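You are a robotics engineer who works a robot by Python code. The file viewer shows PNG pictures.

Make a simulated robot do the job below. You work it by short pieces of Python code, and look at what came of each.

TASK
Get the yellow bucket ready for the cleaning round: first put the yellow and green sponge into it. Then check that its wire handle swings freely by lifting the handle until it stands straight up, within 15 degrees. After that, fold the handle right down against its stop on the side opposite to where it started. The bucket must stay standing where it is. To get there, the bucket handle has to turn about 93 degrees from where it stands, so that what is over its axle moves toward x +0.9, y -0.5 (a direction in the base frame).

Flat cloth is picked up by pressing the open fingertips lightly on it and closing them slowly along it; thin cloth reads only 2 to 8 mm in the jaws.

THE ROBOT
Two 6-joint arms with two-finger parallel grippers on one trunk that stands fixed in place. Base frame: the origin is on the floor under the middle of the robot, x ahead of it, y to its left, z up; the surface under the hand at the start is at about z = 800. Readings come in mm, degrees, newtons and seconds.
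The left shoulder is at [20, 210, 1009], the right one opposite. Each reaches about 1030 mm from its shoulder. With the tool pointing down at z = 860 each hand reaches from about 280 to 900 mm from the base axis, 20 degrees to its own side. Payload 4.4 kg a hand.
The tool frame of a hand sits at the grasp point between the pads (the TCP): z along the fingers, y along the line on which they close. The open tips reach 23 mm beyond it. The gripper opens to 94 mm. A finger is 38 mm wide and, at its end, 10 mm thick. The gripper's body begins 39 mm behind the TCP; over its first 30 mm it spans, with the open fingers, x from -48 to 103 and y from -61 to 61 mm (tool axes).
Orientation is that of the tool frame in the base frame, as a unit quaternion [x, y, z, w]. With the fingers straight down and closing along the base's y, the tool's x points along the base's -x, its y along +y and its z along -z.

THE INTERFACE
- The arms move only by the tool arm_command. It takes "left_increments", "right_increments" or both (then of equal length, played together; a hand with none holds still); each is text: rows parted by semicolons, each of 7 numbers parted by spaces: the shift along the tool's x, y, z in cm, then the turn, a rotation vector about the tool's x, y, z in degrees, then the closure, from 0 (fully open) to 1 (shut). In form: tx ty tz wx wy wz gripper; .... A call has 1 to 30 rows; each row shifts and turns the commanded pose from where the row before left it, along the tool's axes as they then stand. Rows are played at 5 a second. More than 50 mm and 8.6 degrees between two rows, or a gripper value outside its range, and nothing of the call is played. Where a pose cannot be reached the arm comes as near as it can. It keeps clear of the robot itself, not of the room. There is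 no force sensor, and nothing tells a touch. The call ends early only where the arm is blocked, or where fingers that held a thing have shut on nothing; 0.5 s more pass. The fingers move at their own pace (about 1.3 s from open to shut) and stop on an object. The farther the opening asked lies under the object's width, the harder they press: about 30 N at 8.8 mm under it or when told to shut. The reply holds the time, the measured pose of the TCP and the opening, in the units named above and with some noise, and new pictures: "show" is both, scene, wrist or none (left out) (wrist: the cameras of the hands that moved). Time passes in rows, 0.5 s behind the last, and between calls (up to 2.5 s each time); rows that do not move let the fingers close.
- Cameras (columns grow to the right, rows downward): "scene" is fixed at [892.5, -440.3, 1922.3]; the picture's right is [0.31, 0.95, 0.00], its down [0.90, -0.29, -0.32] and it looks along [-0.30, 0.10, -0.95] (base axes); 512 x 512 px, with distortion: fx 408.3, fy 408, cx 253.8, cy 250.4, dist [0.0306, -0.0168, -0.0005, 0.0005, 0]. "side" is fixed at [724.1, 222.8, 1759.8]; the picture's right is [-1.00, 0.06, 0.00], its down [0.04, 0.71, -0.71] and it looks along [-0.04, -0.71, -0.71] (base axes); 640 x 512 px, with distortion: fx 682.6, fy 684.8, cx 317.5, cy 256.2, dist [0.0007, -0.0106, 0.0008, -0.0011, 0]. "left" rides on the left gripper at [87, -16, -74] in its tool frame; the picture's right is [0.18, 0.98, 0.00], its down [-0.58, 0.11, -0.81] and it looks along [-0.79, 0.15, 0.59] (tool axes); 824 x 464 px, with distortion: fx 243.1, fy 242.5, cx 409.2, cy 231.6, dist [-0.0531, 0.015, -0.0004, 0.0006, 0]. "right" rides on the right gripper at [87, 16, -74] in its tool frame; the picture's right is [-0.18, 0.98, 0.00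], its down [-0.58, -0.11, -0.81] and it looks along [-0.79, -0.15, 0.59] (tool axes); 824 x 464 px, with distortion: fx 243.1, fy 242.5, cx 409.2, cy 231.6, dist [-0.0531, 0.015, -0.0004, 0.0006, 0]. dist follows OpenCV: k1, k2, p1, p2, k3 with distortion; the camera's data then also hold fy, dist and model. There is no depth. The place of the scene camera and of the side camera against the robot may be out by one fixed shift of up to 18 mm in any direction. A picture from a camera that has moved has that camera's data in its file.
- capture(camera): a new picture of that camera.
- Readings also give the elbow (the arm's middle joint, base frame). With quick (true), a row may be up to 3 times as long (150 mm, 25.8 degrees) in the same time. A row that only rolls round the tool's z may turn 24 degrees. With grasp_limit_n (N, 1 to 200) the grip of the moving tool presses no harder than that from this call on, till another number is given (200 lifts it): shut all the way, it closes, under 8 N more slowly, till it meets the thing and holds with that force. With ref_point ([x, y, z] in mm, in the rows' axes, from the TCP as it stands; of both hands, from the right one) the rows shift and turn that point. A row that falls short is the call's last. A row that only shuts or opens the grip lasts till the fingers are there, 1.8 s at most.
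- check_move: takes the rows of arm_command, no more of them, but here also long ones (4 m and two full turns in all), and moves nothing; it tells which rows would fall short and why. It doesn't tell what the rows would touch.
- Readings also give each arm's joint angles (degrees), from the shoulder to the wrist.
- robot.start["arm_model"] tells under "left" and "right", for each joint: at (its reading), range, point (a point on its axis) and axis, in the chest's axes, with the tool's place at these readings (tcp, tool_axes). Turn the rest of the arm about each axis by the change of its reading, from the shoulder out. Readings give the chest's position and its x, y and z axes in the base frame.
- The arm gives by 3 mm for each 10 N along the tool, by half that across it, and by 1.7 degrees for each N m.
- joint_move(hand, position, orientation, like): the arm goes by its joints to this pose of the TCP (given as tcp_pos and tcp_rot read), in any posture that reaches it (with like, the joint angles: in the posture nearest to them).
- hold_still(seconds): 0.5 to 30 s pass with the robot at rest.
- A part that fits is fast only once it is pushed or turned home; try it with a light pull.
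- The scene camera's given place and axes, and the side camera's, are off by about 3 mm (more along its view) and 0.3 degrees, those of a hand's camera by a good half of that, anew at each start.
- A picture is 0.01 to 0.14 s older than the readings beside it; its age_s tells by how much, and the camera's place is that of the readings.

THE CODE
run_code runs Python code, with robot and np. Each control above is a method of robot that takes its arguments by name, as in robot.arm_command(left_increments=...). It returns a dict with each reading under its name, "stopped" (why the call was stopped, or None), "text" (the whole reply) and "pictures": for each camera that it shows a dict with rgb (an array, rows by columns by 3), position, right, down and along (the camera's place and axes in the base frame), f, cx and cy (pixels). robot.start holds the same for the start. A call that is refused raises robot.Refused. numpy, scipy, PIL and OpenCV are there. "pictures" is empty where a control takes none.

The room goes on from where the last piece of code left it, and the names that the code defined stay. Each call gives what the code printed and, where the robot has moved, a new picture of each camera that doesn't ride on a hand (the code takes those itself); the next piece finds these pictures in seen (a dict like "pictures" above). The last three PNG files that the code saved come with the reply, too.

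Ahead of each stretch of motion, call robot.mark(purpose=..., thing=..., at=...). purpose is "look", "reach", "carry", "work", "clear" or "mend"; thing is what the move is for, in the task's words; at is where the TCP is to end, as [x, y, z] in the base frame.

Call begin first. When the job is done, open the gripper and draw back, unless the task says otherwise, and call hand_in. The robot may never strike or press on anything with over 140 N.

Request:
begin()

```text
The code runs in /workdir/runs/start0.
clock: 0.0
left_tcp_pos: [447.9, -36.0, 1374.7]
left_tcp_rot: [0.254, 0.967, 0.0, 0.0]
left_width: 94.0
left_joint angles: [-50.9, 22.8, 0.0, 74.2, -12.6, 98.6, 21.3]
left_elbow: [159.8, 192.3, 1452.4]
right_tcp_pos: [454.3, -518.0, 1331.3]
right_tcp_rot: [0.255, 0.967, 0.001, 0.0]
right_width: 94.3
right_joint angles: [6.7, 5.8, 0.0, 76.4, -20.0, 95.0, 20.5]
right_elbow: [106.7, -377.8, 1439.9]
chest position: [0.3, -0.2, 1008.2]
chest axes: [[1.0, 0.0, 0.0], [0.0, 1.0, 0.0], [0.0, 0.0, 1.0]]
at 0 s; pictures: scene, side
```

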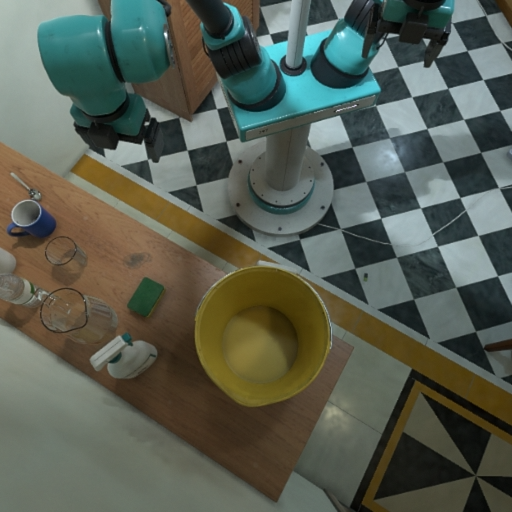

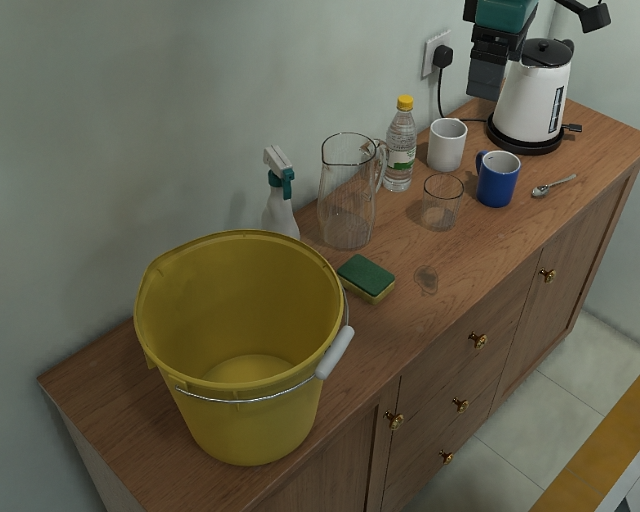

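```python
from PIL import Image
import cv2, json
print(robot.start.keys())
print(robot.start['text'])
print(robot.start['arm_model'])
P0=robot.start['pictures']
for k,v in P0.items():
    print(k,{a:b for a,b in v.items() if a!='rgb'})
def crop(rgb,box,s,name):
    im=Image.fromarray(rgb).crop(box); im=im.resize((im.width*s,im.height*s),Image.BICUBIC); im.save(name)
crop(P0['scene']['rgb'],(180,245,350,420),6,'a.png')
crop(P0['side']['rgb'],(120,210,420,480),4,'b.png')
```

```text
dict_keys(['stopped', 'text', 'clock', 'left_tcp_pos', 'left_tcp_rot', 'left_width', 'left_joint angles', 'left_elbow', 'right_tcp_pos', 'right_tcp_rot', 'right_width', 'right_joint angles', 'right_elbow', 'chest position', 'chest axes', 'pictures', 'arm_model'])
clock: 0.0
left_tcp_pos: [447.9, -36.0, 1374.7]
left_tcp_rot: [0.254, 0.967, 0.0, 0.0]
left_width: 94.0
left_joint angles: [-50.9, 22.8, 0.0, 74.2, -12.6, 98.6, 21.3]
left_elbow: [159.8, 192.3, 1452.4]
right_tcp_pos: [454.3, -518.0, 1331.3]
right_tcp_rot: [0.255, 0.967, 0.001, 0.0]
right_width: 94.3
right_joint angles: [6.7, 5.8, 0.0, 76.4, -20.0, 95.0, 20.5]
right_elbow: [106.7, -377.8, 1439.9]
chest position: [0.3, -0.2, 1008.2]
chest axes: [[1.0, 0.0, 0.0], [0.0, 1.0, 0.0], [0.0, 0.0, 1.0]]
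{'left': {'at': [-50.95, 22.77, 0.0, 74.24, -12.62, 98.6, 21.29], 'range': [[-129.0, 129.0], [-84.0, 118.0], [0.0, 0.0], [2.0, 147.0], [-164.0, 164.0], [-115.0, 115.0], [-172.0, 172.0]], 'point': [[20.0, 148.4, -167.7], [20.0, 209.6, 0.0], [54.2, 214.4, 136.0], [157.8, 192.4, 448.4], [235.1, 112.0, 505.7], [447.3, -36.3, 543.4], [447.3, -36.3, 473.4]], 'axis': [[0.0, 0.3429, 0.9394], [0.7766, 0.5918, -0.216], [0.0, 0.0, 0.0], [0.7766, 0.5918, -0.216], [-0.6253, 0.7659, -0.1497], [0.7746, 0.6324, 0.0], [-0.0001, 0.0002, 1.0]], 'slides': [False, False, False, False, False, False, False], 'tcp': [447.3, -36.3, 366.4], 'tool_axes': [[-0.8705, 0.4922, -0.0002], [0.4922, 0.8705, -0.0001], [0.0001, -0.0002, -1.0]]}, 'right': {'at': [6.74, 5.76, 0.0, 76.44, -19.99, 95.02, 20.48], 'range': [[-129.0, 129.0], [-84.0, 118.0], [0.0, 0.0], [2.0, 147.0], [-164.0, 164.0], [-115.0, 115.0], [-172.0, 172.0]], 'point': [[20.0, -148.4, -167.7], [20.0, -209.6, 0.0], [34.0, -259.0, 130.5], [107.1, -377.4, 429.6], [218.2, -409.2, 478.4], [455.0, -518.2, 500.5], [455.0, -518.2, 430.5]], 'axis': [[0.0, 0.3429, -0.9394], [0.1174, 0.9329, 0.3405], [0.0, 0.0, 0.0], [0.1174, 0.9329, 0.3405], [0.9839, -0.1558, 0.0876], [0.1564, 0.9877, -0.0001], [0.0001, -0.0001, -1.0]], 'slides': [False, False, False, False, False, False, False], 'tcp': [455.0, -518.2, 323.5], 'tool_axes': [[-0.8705, 0.4921, -0.0001], [0.4921, 0.8705, 0.0], [0.0001, -0.0001, -1.0]]}}
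scene {'position': array([ 892.5, -440.3, 1922.3]), 'right': array([0.3069, 0.9517, 0.    ]), 'down': array([ 0.9017, -0.2907, -0.32  ]), 'along': array([-0.3045,  0.0982, -0.9474]), 'f': 408.3, 'cx': 253.8, 'cy': 250.4, 'fy': 408.0, 'dist': array([ 0.0306, -0.0168, -0.0005,  0.0005,  0.    ]), 'model': 'radial', 'age_s': 0.043}
right {'position': array([ 387.8, -461.6, 1406.5]), 'right': array([6.445e-01, 7.647e-01, 2.000e-04]), 'down': array([ 0.4515, -0.3808,  0.8069]), 'along': array([ 0.6171, -0.52  , -0.5906]), 'f': 243.1, 'cx': 409.2, 'cy': 231.6, 'fy': 242.5, 'dist': array([-0.0531,  0.015 , -0.0004,  0.0006,  0.    ]), 'model': 'radial', 'age_s': 0.034}
left {'position': array([ 364.8,   -7.5, 1451.1]), 'right': array([ 3.234e-01,  9.462e-01, -1.000e-04]), 'down': array([ 0.56  , -0.1913,  0.8061]), 'along': array([ 0.7628, -0.2607, -0.5918]), 'f': 243.1, 'cx': 409.2, 'cy': 231.6, 'fy': 242.5, 'dist': array([-0.0531,  0.015 , -0.0004,  0.0006,  0.    ]), 'model': 'radial', 'age_s': 0.017}
side {'position': array([ 724.1,  222.8, 1759.8]), 'right': array([-0.9984,  0.057 ,  0.    ]), 'down': array([ 0.0403,  0.7067, -0.7064]), 'along': array([-0.0403, -0.7052, -0.7078]), 'f': 682.6, 'cx': 317.5, 'cy': 256.2, 'fy': 684.8, 'dist': array([ 0.0007, -0.0106,  0.0008, -0.0011,  0.    ]), 'model': 'radial', 'age_s': 0.015}
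at 0 s; pictures: a.png, b.png
```

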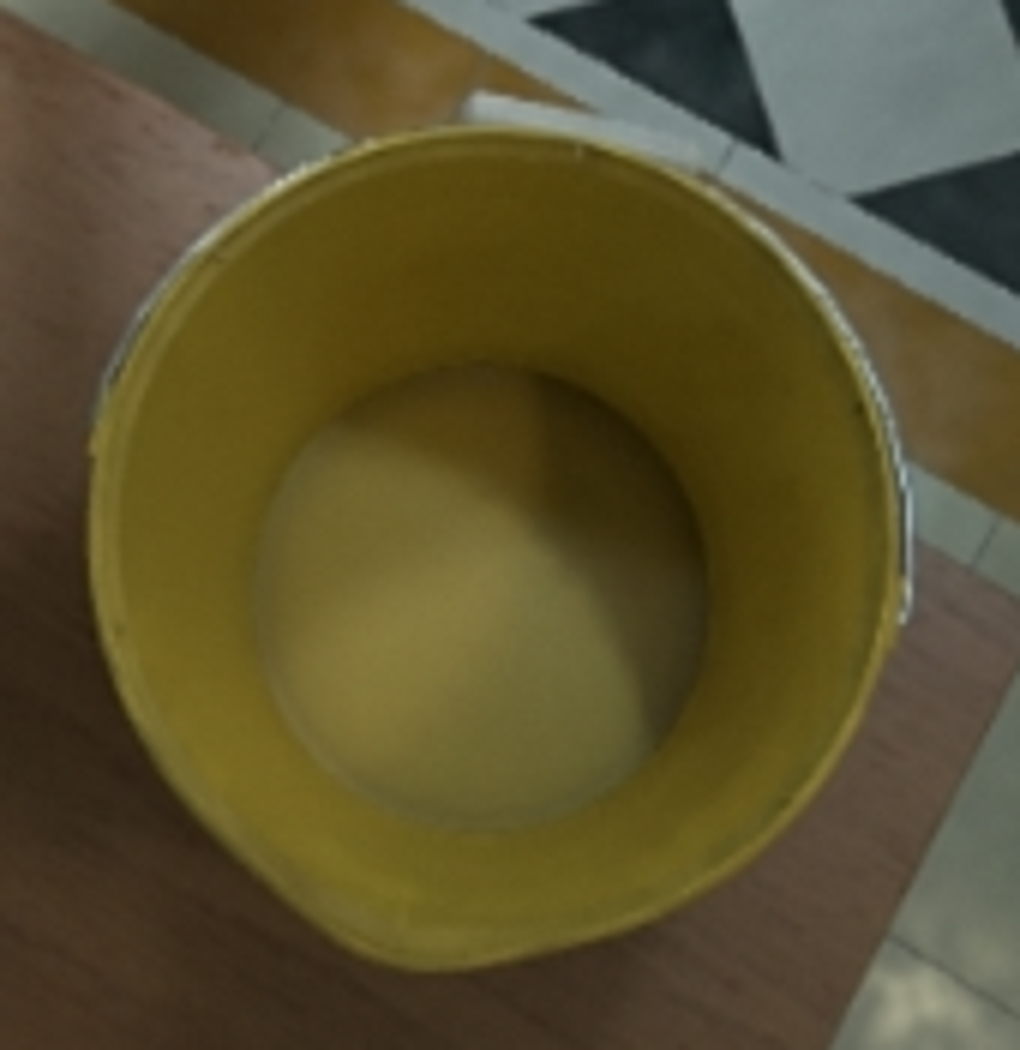

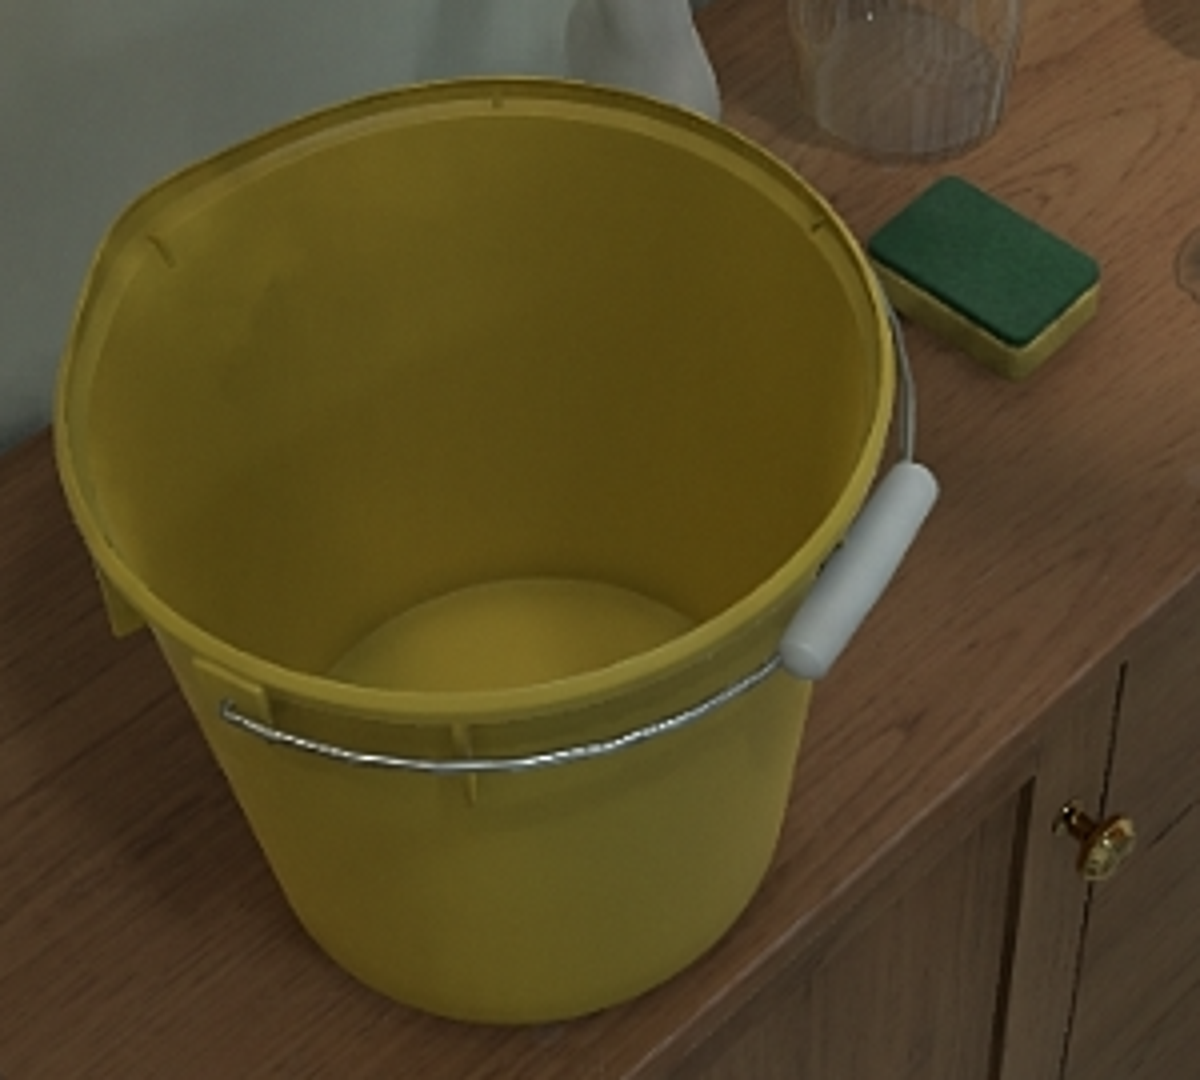

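```python
crop(P0['left']['rgb'],(0,0,824,464),2,'a.png')
crop(P0['right']['rgb'],(0,0,824,464),2,'b.png')
```

```text
at 0 s; pictures: a.png, b.png
```

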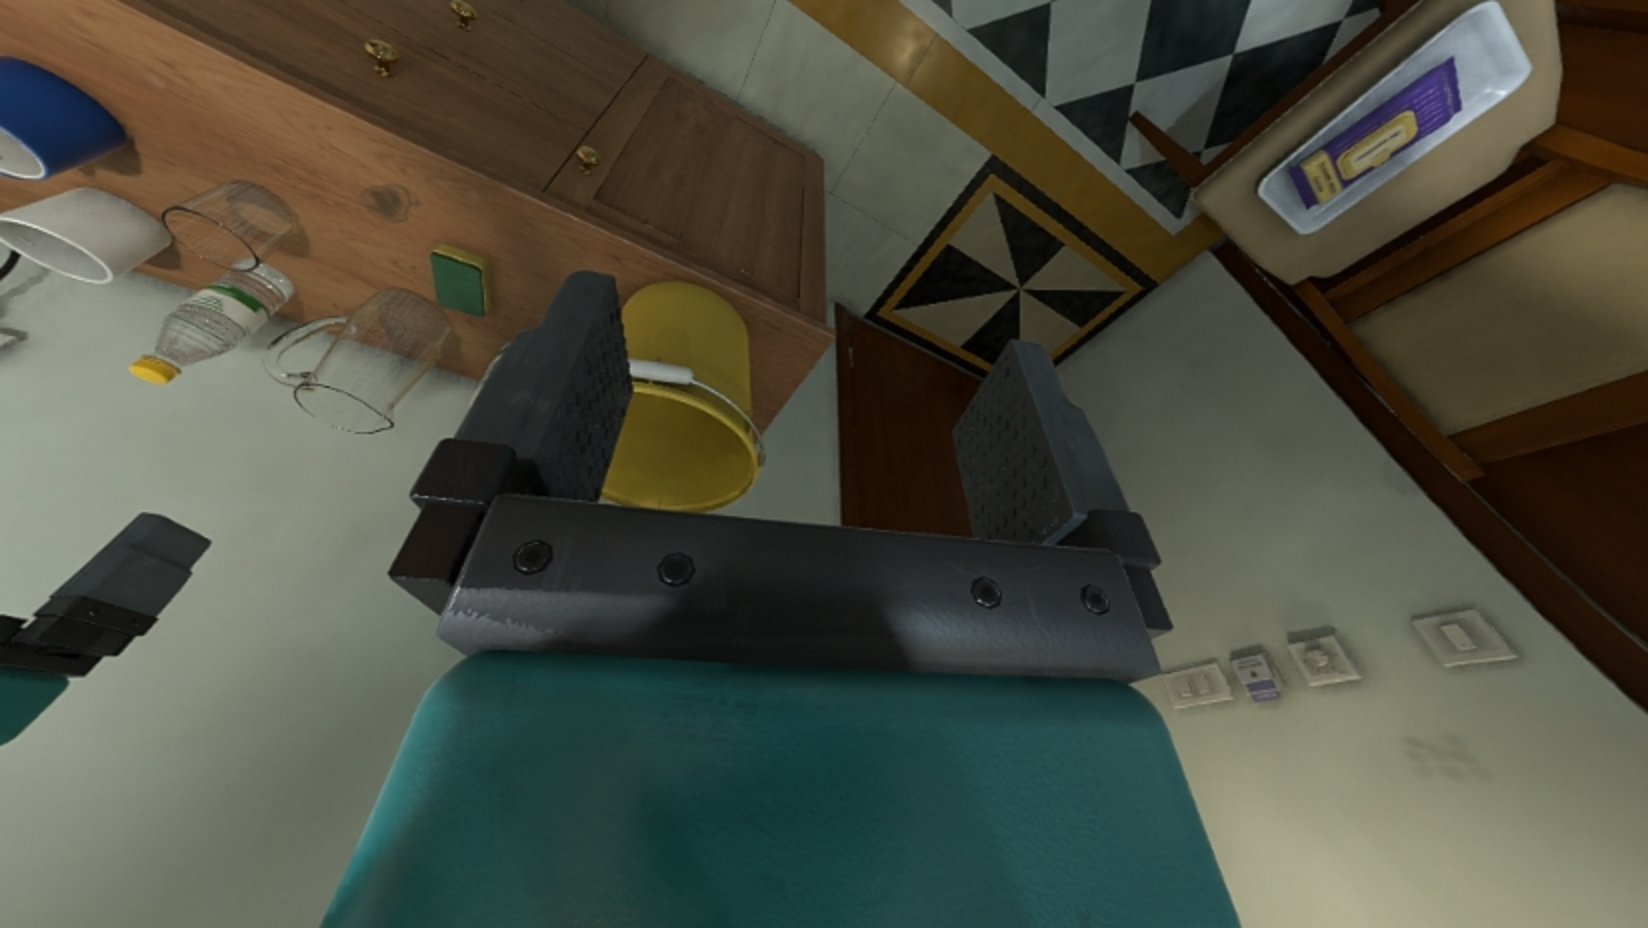

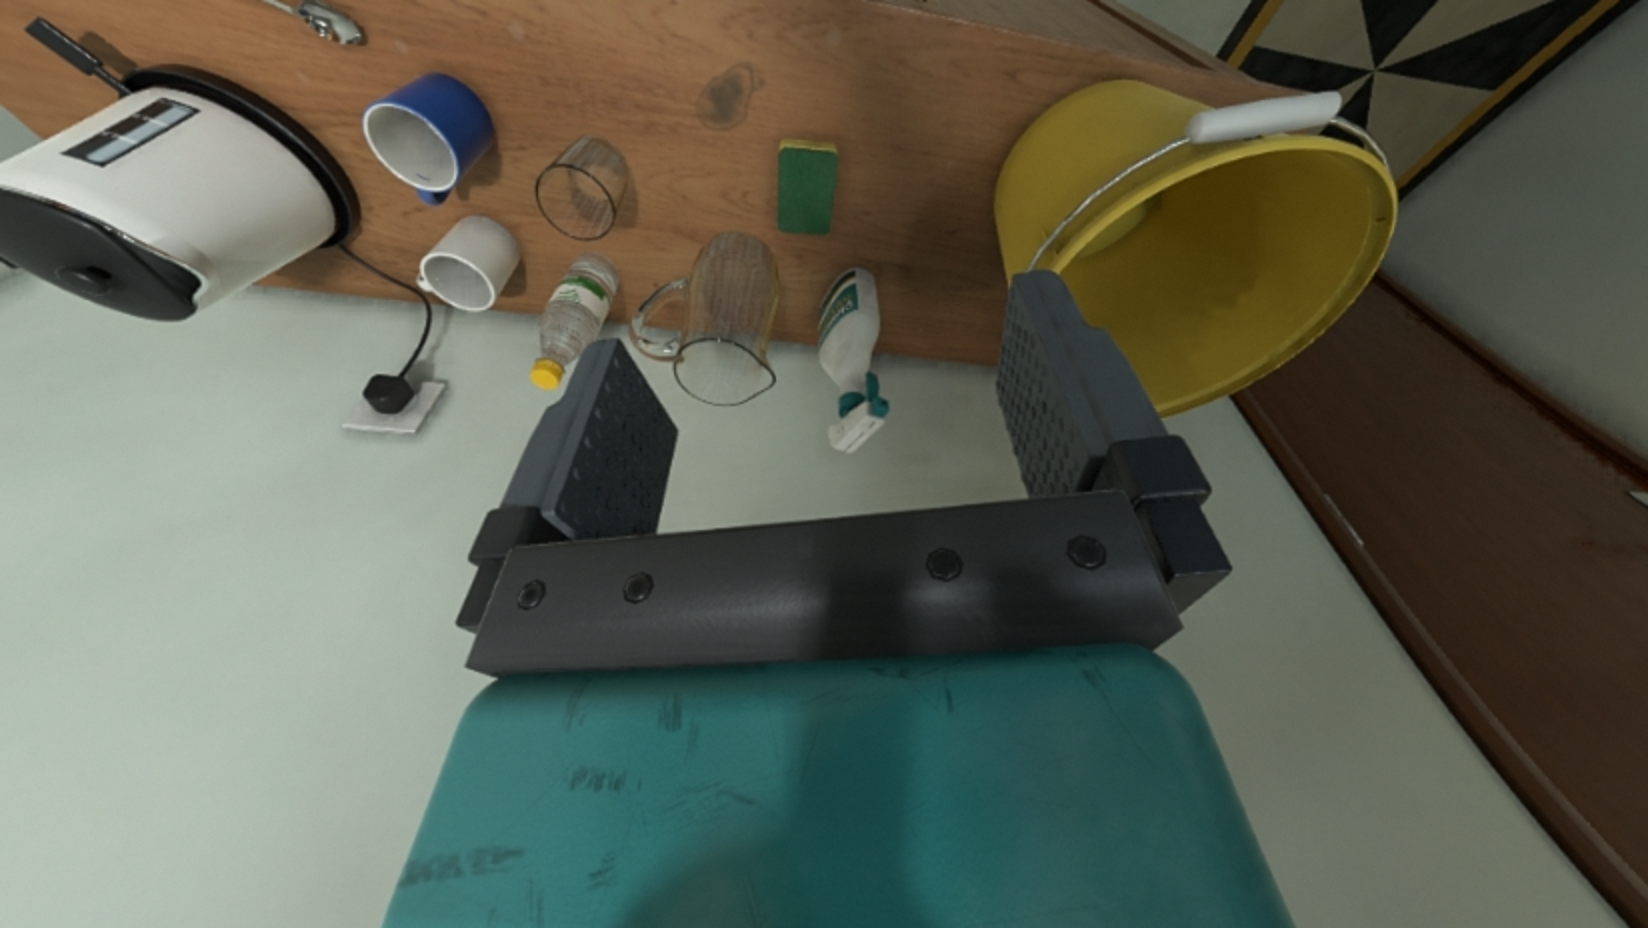

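```python
from PIL import ImageDraw
from scipy.spatial.transform import Rotation as Rot
from scipy.optimize import least_squares
def Kof(c): return np.array([[c['f'],0,c['cx']],[0,c['fy'],c['cy']],[0,0,1.]])
def Rof(c): return np.array([c['right'],c['down'],c['along']],float)
def ray(c,uv):
    p=cv2.undistortPointsIter(np.array([[uv]],float),Kof(c),np.array(c['dist'],float),None,None,(3,100,1e-9))[0,0]
    d=Rof(c).T@np.array([p[0],p[1],1]); return np.array(c['position'],float),d/np.linalg.norm(d)
def proj(c,X):
    X=np.atleast_2d(np.array(X,float)); q=(X-c['position'])@Rof(c).T
    return cv2.projectPoints(q,np.zeros(3),np.zeros(3),Kof(c),np.array(c['dist'],float))[0][:,0]
def tri(obs):
    A=np.zeros((3,3));b=np.zeros(3)
    for c,uv in obs:
        o,d=ray(c,uv);M=np.eye(3)-np.outer(d,d);A+=M;b+=M@o
    X=np.linalg.solve(A,b)
    return X,[np.round(proj(c,X)[0]-uv,1) for c,uv in obs]
def onz(c,uv,z):
    o,d=ray(c,uv);return o+d*(z-o[2])/d[2]
def avg(cam,n=5):
    ps=[robot.capture(camera=cam)['pictures'][cam] for i in range(n)]
    c=dict(ps[0]); c['rgb']=np.mean([p['rgb'] for p in ps],0).round().astype(np.uint8)
    for k in ['position','right','down','along']: c[k]=np.mean([p[k] for p in ps],0)
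    return c
def zoom(c,box,s,name,pts=None,gain=1.0,tick=10):
    rgb=np.clip(255*(c['rgb']/255.)**(1/gain),0,255).astype(np.uint8)
    im=Image.fromarray(rgb).crop(box); im=im.resize((im.width*s,im.height*s),Image.BICUBIC)
    d=ImageDraw.Draw(im)
    for x in range((box[0]//tick+1)*tick,box[2],tick):
        X=(x-box[0]+.5)*s; d.line([X,0,X,6],fill='white'); d.text((X-8,8),str(x),fill='white')
    for y in range((box[1]//tick+1)*tick,box[3],tick):
        Y=(y-box[1]+.5)*s; d.line([0,Y,6,Y],fill='white'); d.text((8,Y-5),str(y),fill='white')
    if pts is not None:
        for u,v in pts:
            X=(u-box[0]+.5)*s;Y=(v-box[1]+.5)*s; d.ellipse([X-1.5,Y-1.5,X+1.5,Y+1.5],fill='red')
    if name: im.save(name)
    return im
A={k:avg(k) for k in ['scene','side','left','right']}
for k in A: print(k,A[k]['position'],A[k]['along'])
def mont(ims,name,cols=2):
    w=max(i.width for i in ims);h=max(i.height for i in ims);rows=(len(ims)+cols-1)//cols
    M=Image.new('RGB',(w*cols,h*rows))
    for i,m in enumerate(ims): M.paste(m,((i%cols)*w,(i//cols)*h))
    M.save(name)
mont([zoom(A['scene'],(110,260,180,330),8,None,gain=1.3),zoom(A['side'],(330,243,400,313),8,None,gain=1.3),zoom(A['left'],(195,105,265,175),8,None,gain=1.3),zoom(A['right'],(368,58,438,128),8,None,gain=1.3)],'a.png')
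mont([zoom(A['scene'],(240,230,330,320),6,None,gain=1.3),zoom(A['side'],(290,305,380,395),6,None,gain=1.3),zoom(A['left'],(300,160,390,250),6,None,gain=1.3),zoom(A['right'],(587,20,677,110),6,None,gain=1.3)],'b.png')
```

```text
scene [ 892.5 -440.3 1922.3] [-0.3045  0.0982 -0.9474]
side [ 724.1  222.8 1759.8] [-0.0403 -0.7052 -0.7078]
left [ 364.8   -7.5 1451.1] [ 0.7628 -0.2607 -0.5918]
right [ 387.8 -461.6 1406.5] [ 0.6171 -0.52   -0.5906]
at 0 s; pictures: a.png, b.png
```

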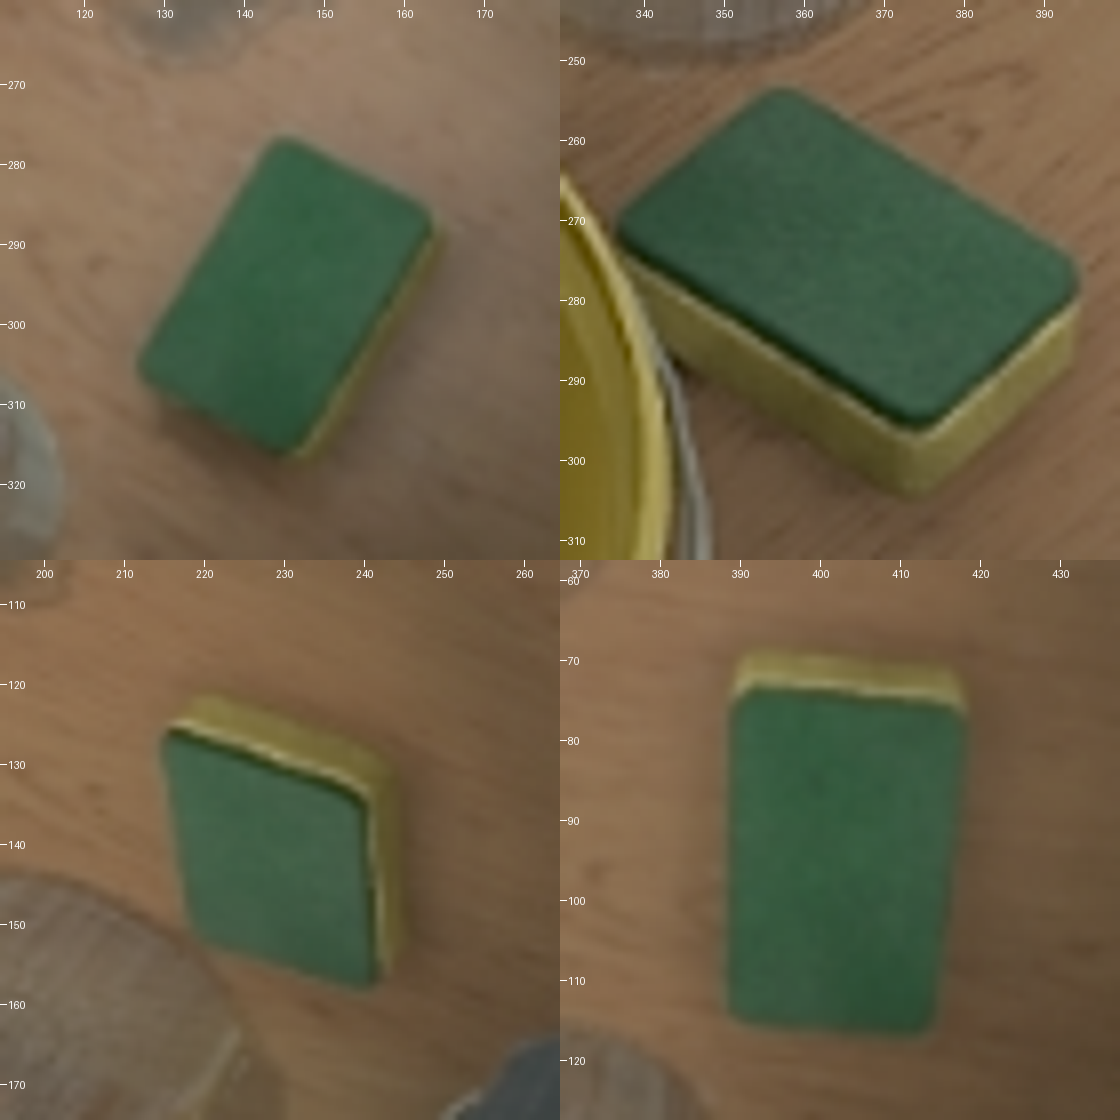

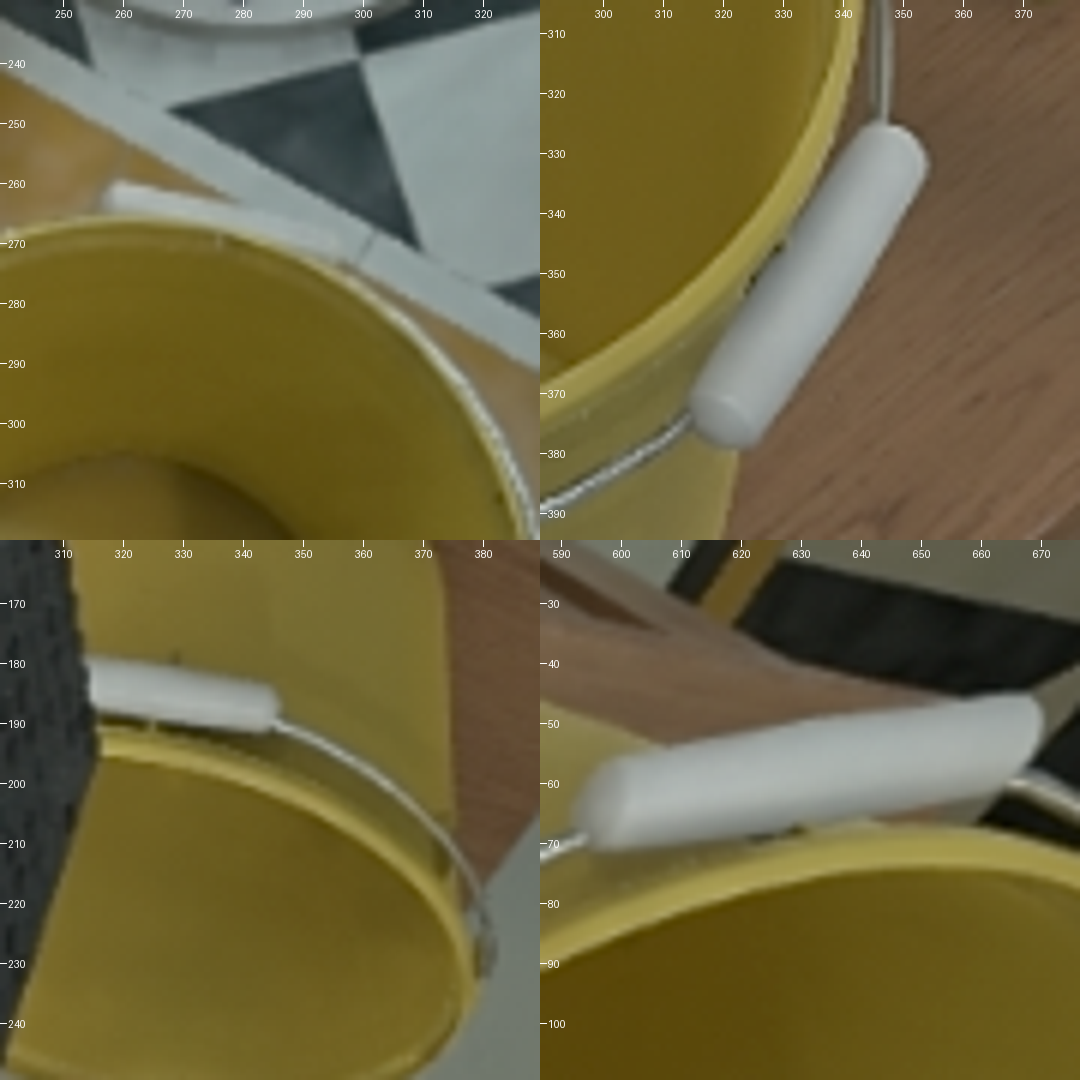

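```python
def z2(b,s,off,P): return [np.array([b[0]+(x-off[0])/s-.5,b[1]+(y-off[1])/s-.5]) for x,y in P]
S={'scene':z2((110,260),8,(0,0),[(278,128),(440,212),(292,465),(130,375)]),
'side':z2((330,243),8,(560,0),[(1093,268),(918,425),(607,222),(780,78)]),
'left':z2((195,105),8,(0,560),[(160,730),(365,797),(377,995),(190,938)]),
'right':z2((368,58),8,(560,560),[(730,686),(970,706),(932,1040),(725,1024)])}
np.set_printoptions(precision=2,suppress=True,linewidth=160)
for cams in [['left','right'],['scene','side'],['scene','side','left','right']]:
    print(cams)
    for i in range(4): print(tri([(A[k],S[k][i]) for k in cams]))
zoom(A['scene'],(0,130,370,512),3,'a.png',gain=1.3,tick=20)
zoom(A['side'],(120,210,380,480),4,'b.png',gain=1.5,tick=20)
zoom(A['right'],(470,0,720,230),5,'c.png',gain=1.5,tick=20)
```

```text
['left', 'right']
(array([ 520.89, -631.18,  830.31]), [array([ 0., -0.]), array([-0.,  0.])])
(array([ 566.05, -585.27,  829.63]), [array([0.2, 0.2]), array([-0.1, -0.2])])
(array([ 632.71, -653.12,  829.79]), [array([0.2, 0.2]), array([-0.2, -0.2])])
(array([ 586.89, -697.16,  832.24]), [array([0.2, 0.3]), array([-0.2, -0.3])])
['scene', 'side']
(array([ 525.91, -634.66,  841.01]), [array([0.6, 1.2]), array([ 1.9, -0.8])])
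(array([ 571.63, -589.22,  840.6 ]), [array([0.7, 1.3]), array([ 2.1, -0.8])])
(array([ 638.13, -656.7 ,  839.17]), [array([0.4, 0.8]), array([ 1.2, -0.5])])
(array([ 592.94, -700.72,  840.55]), [array([0.5, 0.9]), array([ 1.4, -0.5])])
['scene', 'side', 'left', 'right']
(array([ 522.41, -635.01,  831.51]), [array([1.1, 1. ]), array([3.3, 2.5]), array([-0.7,  1.2]), array([-0.8,  2.1])])
(array([ 568.03, -589.36,  830.51]), [array([1.1, 1. ]), array([3.7, 2.8]), array([-0.5,  1.4]), array([-1.,  2.])])
(array([ 635.28, -657.77,  829.19]), [array([0.7, 0.5]), array([2.6, 2.8]), array([-0.2,  1.1]), array([-1. ,  1.5])])
(array([ 589.66, -702.41,  830.62]), [array([0.7, 0.7]), array([2.8, 2.4]), array([0.1, 1.1]), array([-1. ,  1.5])])
at 0 s; pictures: a.png, b.png, c.png
```

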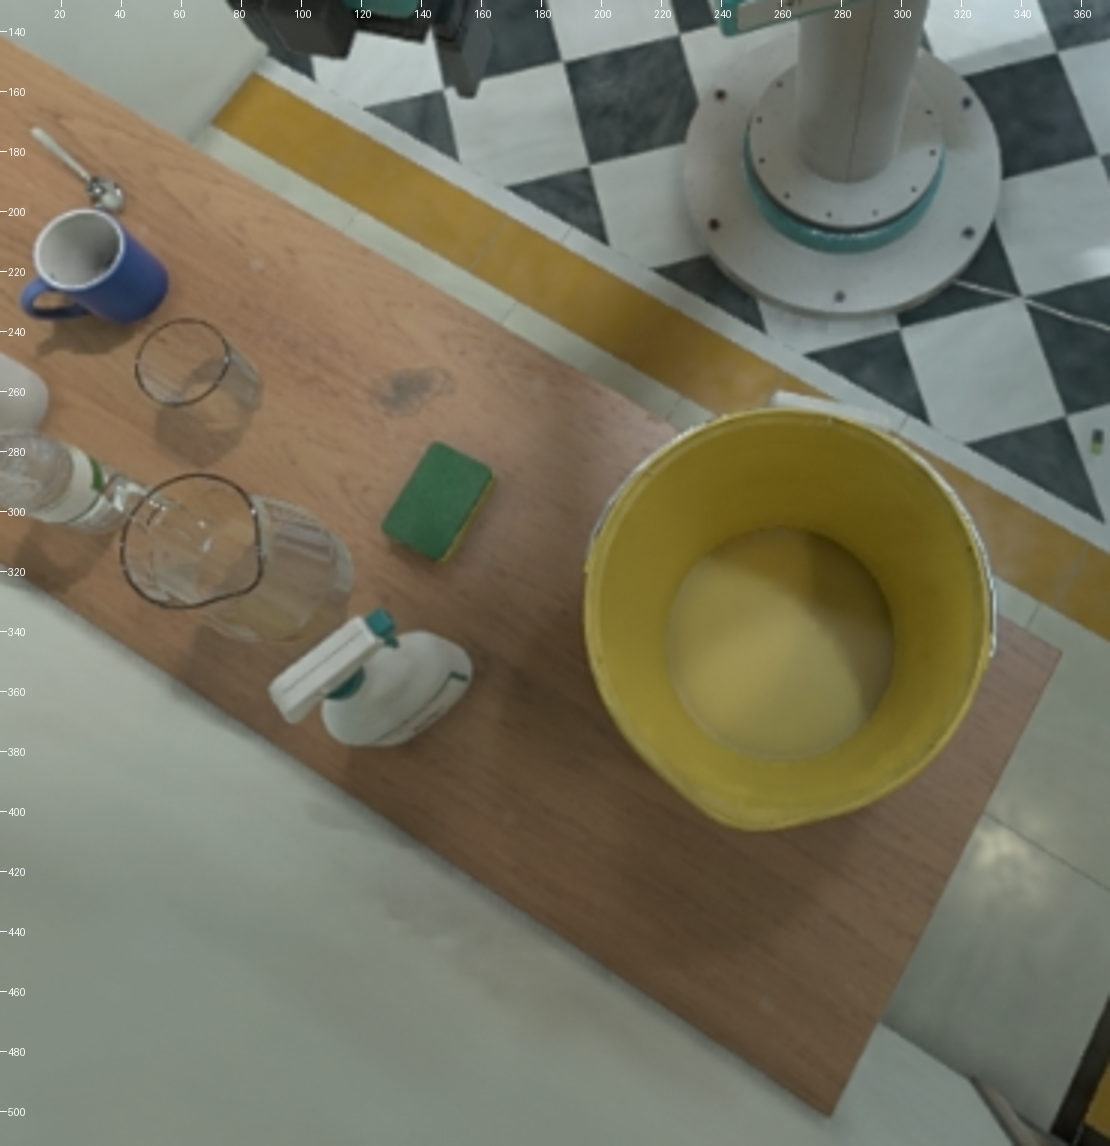

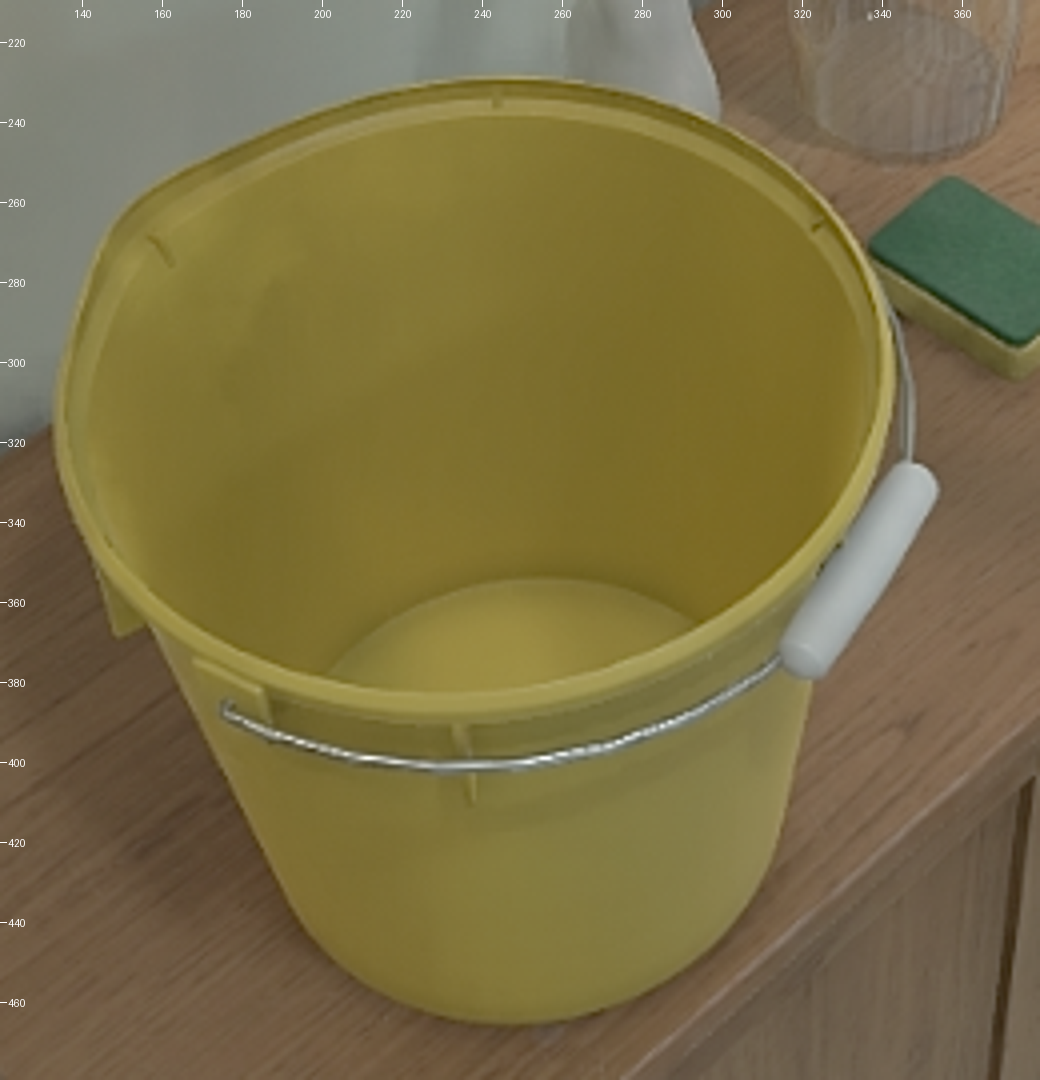

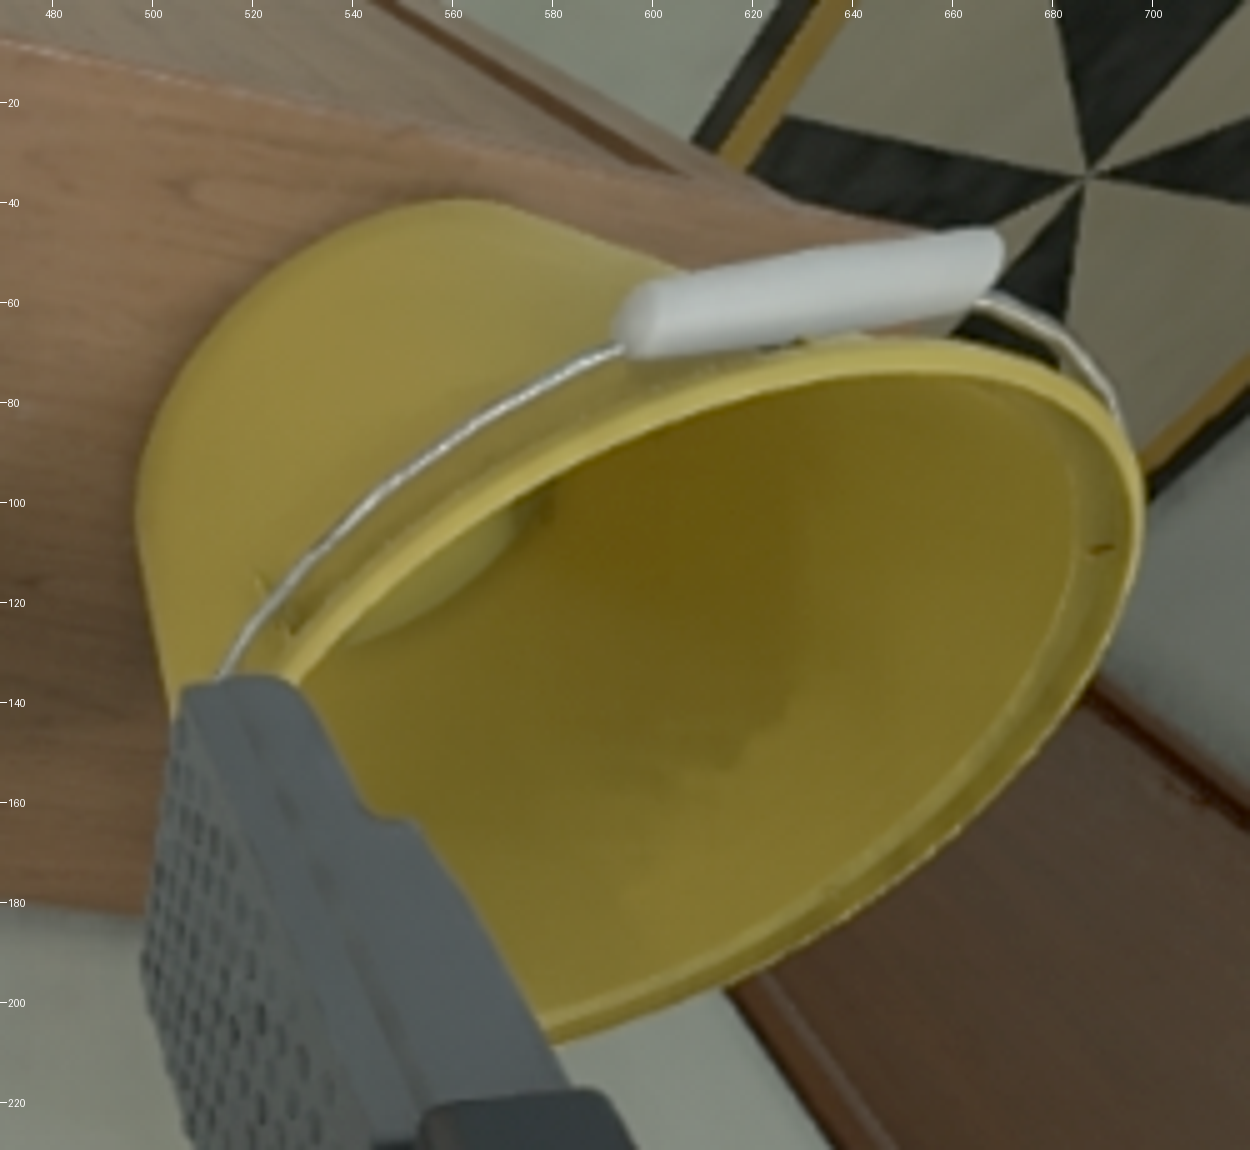

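```python
def zc(k,u,v,h=14,s=10,g=1.5,C=None):
    c=A[k] if isinstance(k,str) else k
    im=zoom(c,(u-h,v-h,u+h,v+h),s,None,gain=g,tick=5); 
    if isinstance(k,str): ImageDraw.Draw(im).text((im.width-40,im.height-14),k,fill='red')
    return im
mont([zc('scene',353,347),zc('left',417,166),zc('scene',276,497),zc('side',38,378),
zc('scene',475,475),zc('left',509,144),zc('right',687,35),zc('side',177,387),
zc('scene',330,348),zc('left',380,230),zc('scene',197,314),zc('side',405,100),
zc('left',75,186),zc('right',273,188),zc('side',575,176),zc('scene',14,174)],'a.png',4)
```

```text
at 0 s; pictures: a.png
```

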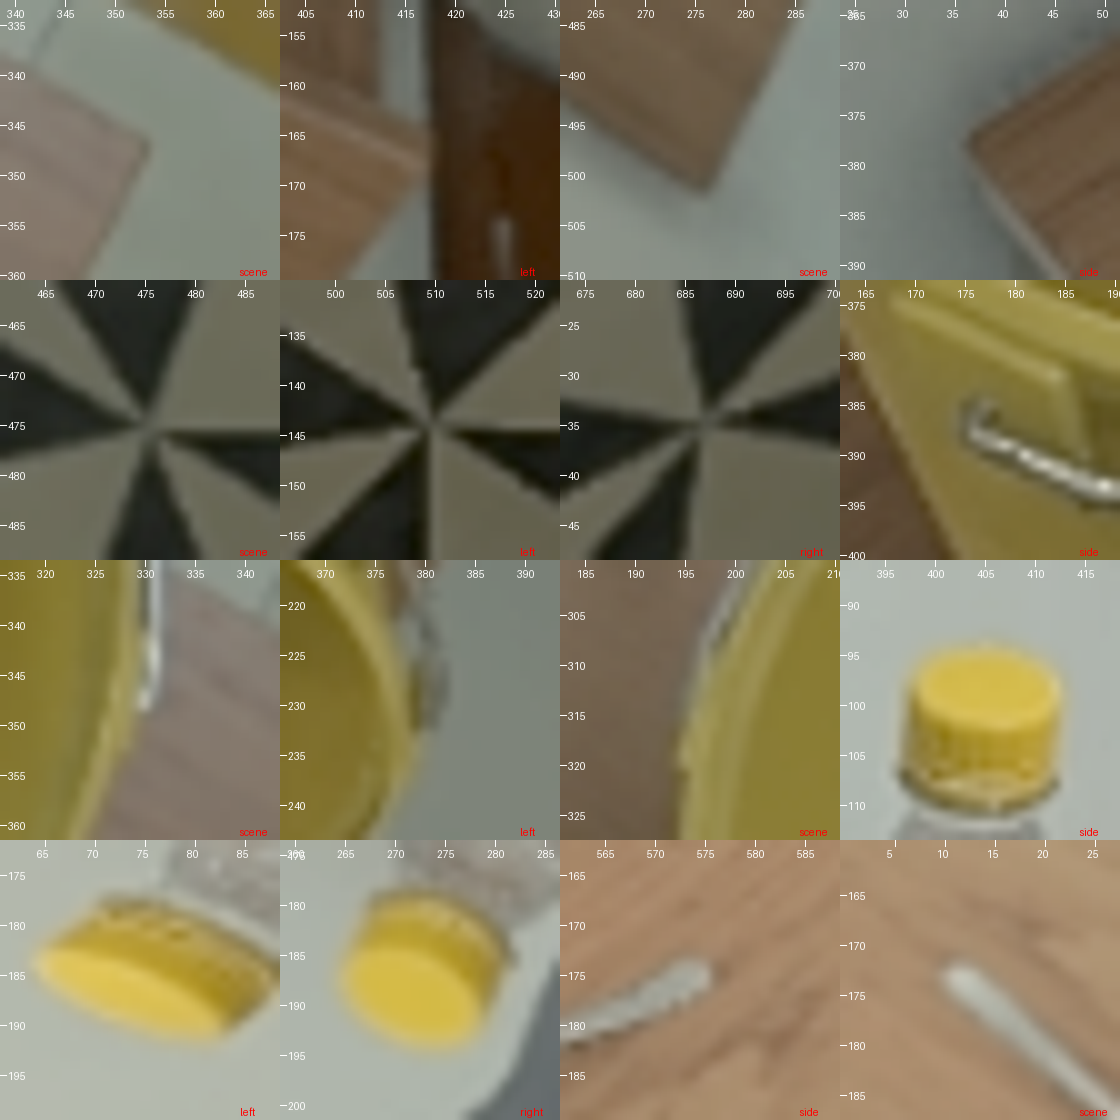

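```python
pts=[{k:S[k][i] for k in S} for i in range(4)]
pts+=[{'scene':(353.7,346.9),'left':(418.0,168.3)},{'scene':(276.3,502.2),'side':(35.8,377.3)},
{'scene':(475.3,475.5),'left':(509.5,144.3),'right':(687.1,34.6)},
{'side':(405,98.4),'left':(73.8,186.8),'right':(271.6,189.2)},
{'side':(575.4,174.6),'scene':(10.6,172.2)},
{'side':(175.6,387.2),'scene':(330.2,347.8),'left':(381,231.8)}]
names=['scene','side','left','right']
def adj(c,t,w):
    c=dict(c);R=Rot.from_rotvec(np.radians(w)).as_matrix()
    c['position']=np.array(c['position'])+t
    for k in ['right','down','along']: c[k]=R@c[k]
    return c
def cams(p):
    return {k:adj(A[k],p[3+6*i:6+6*i]+(p[:3] if i<2 else 0),p[6+6*i:9+6*i]) for i,k in enumerate(names)}
def res(p):
    C=cams(p);X=p[27:].reshape(-1,3);r=list(p[:3]/10)
    for i in range(4):
        r+=list(p[3+6*i:6+6*i]/(2.5 if i<2 else 1.3));r+=list(p[6+6*i:9+6*i]/(.25 if i<2 else .15))
    for x,o in zip(X,pts):
        for k in o: r+=list((proj(C[k],x)[0]-o[k])/.35)
    r+=[(X[6][2]-0)/3,(X[4][2]-X[5][2])/.5]
    return np.array(r)
X0=[tri([(A[k],o[k]) for k in o])[0] for o in pts]
sol=least_squares(res,np.r_[np.zeros(27),np.ravel(X0)])
print(sol.cost,sol.x[:3]);print(sol.x[3:27].reshape(4,6));print(sol.x[27:].reshape(-1,3))
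C=cams(sol.x); pBA=sol.x.copy()
# rim outline (outer silhouette) points
rim={'scene':z2((0,130),3,(0,0),[(585,600),(590,560),(770,407),(850,418),(720,413),(597,655),(985,665),(950,732),(920,765)]),
'side':z2((120,210),4,(0,0),[(500,76),(620,88),(740,132),(820,190),(870,260),(895,350),(400,82),(55,420)]),
'right':z2((470,0),5,(0,0),[(1144,520),(1130,605),(1080,695),(1000,785)])}
def rimres(p):
    r=[]
    for k in rim:
        for uv in rim[k]:
            q=onz(C[k],uv,p[2]); r.append(np.hypot(q[0]-p[0],q[1]-p[1])-p[3])
    return r
s=least_squares(rimres,[790,-380,1050,140],loss='soft_l1');print(s.x,s.fun)
# grip ends
gL={'side':(319.5,374.8),'left':(345.5,187.5),'right':(666,52)}
gR={'side':(348.3,329.5),'scene':(257.6,263.3),'right':(595.5,64.5)}
for g in (gL,gR): print(tri([(C[k],g[k]) for k in g]))
```

```text
6.819730224208478 [-5.14  4.74 -7.46]
[[-0.14 -0.47 -0.8  -0.01 -0.22 -0.17]
 [-0.18  0.77  0.34 -0.02  0.1  -0.08]
 [ 0.27 -0.13 -0.14 -0.03  0.05  0.13]
 [-0.18  0.05  0.29  0.05 -0.03 -0.02]]
[[ 520.96 -630.02  831.93]
 [ 566.5  -584.83  830.73]
 [ 632.91 -652.39  830.48]
 [ 587.57 -696.56  831.98]
 [ 873.86 -150.49  799.  ]
 [1149.22 -464.21  799.  ]
 [1497.45  329.5    -0.18]
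 [ 475.4  -935.96 1016.44]
 [  69.14 -944.73  801.97]
 [ 863.51 -260.86 1045.03]]
[ 786.16 -385.15 1062.65  138.82] [-0.4   0.18 -0.04 -0.6   3.06 -5.11  1.81 -0.43 -0.54  0.02 -0.41 -0.41  0.27  0.12  0.26  2.75  1.88 -1.34  0.19  0.42 -0.99]
(array([ 685.77, -272.88, 1038.3 ]), [array([-0.1,  0.5]), array([-0.3, -0.1]), array([0.4, 0.3])])
(array([ 642.24, -345.93, 1037.29]), [array([ 0.3, -0.7]), array([0.1, 0.5]), array([ 0.5, -0.9])])
at 0 s; pictures: none, as the robot has not moved
```

```python
t=np.radians(np.arange(0,360,4))
rimP=np.c_[s.x[0]+s.x[3]*np.cos(t),s.x[1]+s.x[3]*np.sin(t),0*t+s.x[2]]
M=np.r_[rimP,[[685.77,-272.88,1038.3],[642.24,-345.93,1037.29],[863.51,-260.86,1045.03],[2*786.16-863.5,-2*385.15+260.9,1045]]]
zoom(C['scene'],(185,250,345,415),7,'a.png',proj(C['scene'],M),gain=1.3)
zoom(C['side'],(120,215,370,420),5,'b.png',proj(C['side'],M),gain=1.5,tick=20)
zoom(C['right'],(470,0,720,230),5,'c.png',proj(C['right'],M),gain=1.5,tick=20)
```

```text
at 0 s; pictures: a.png, b.png, c.png
```

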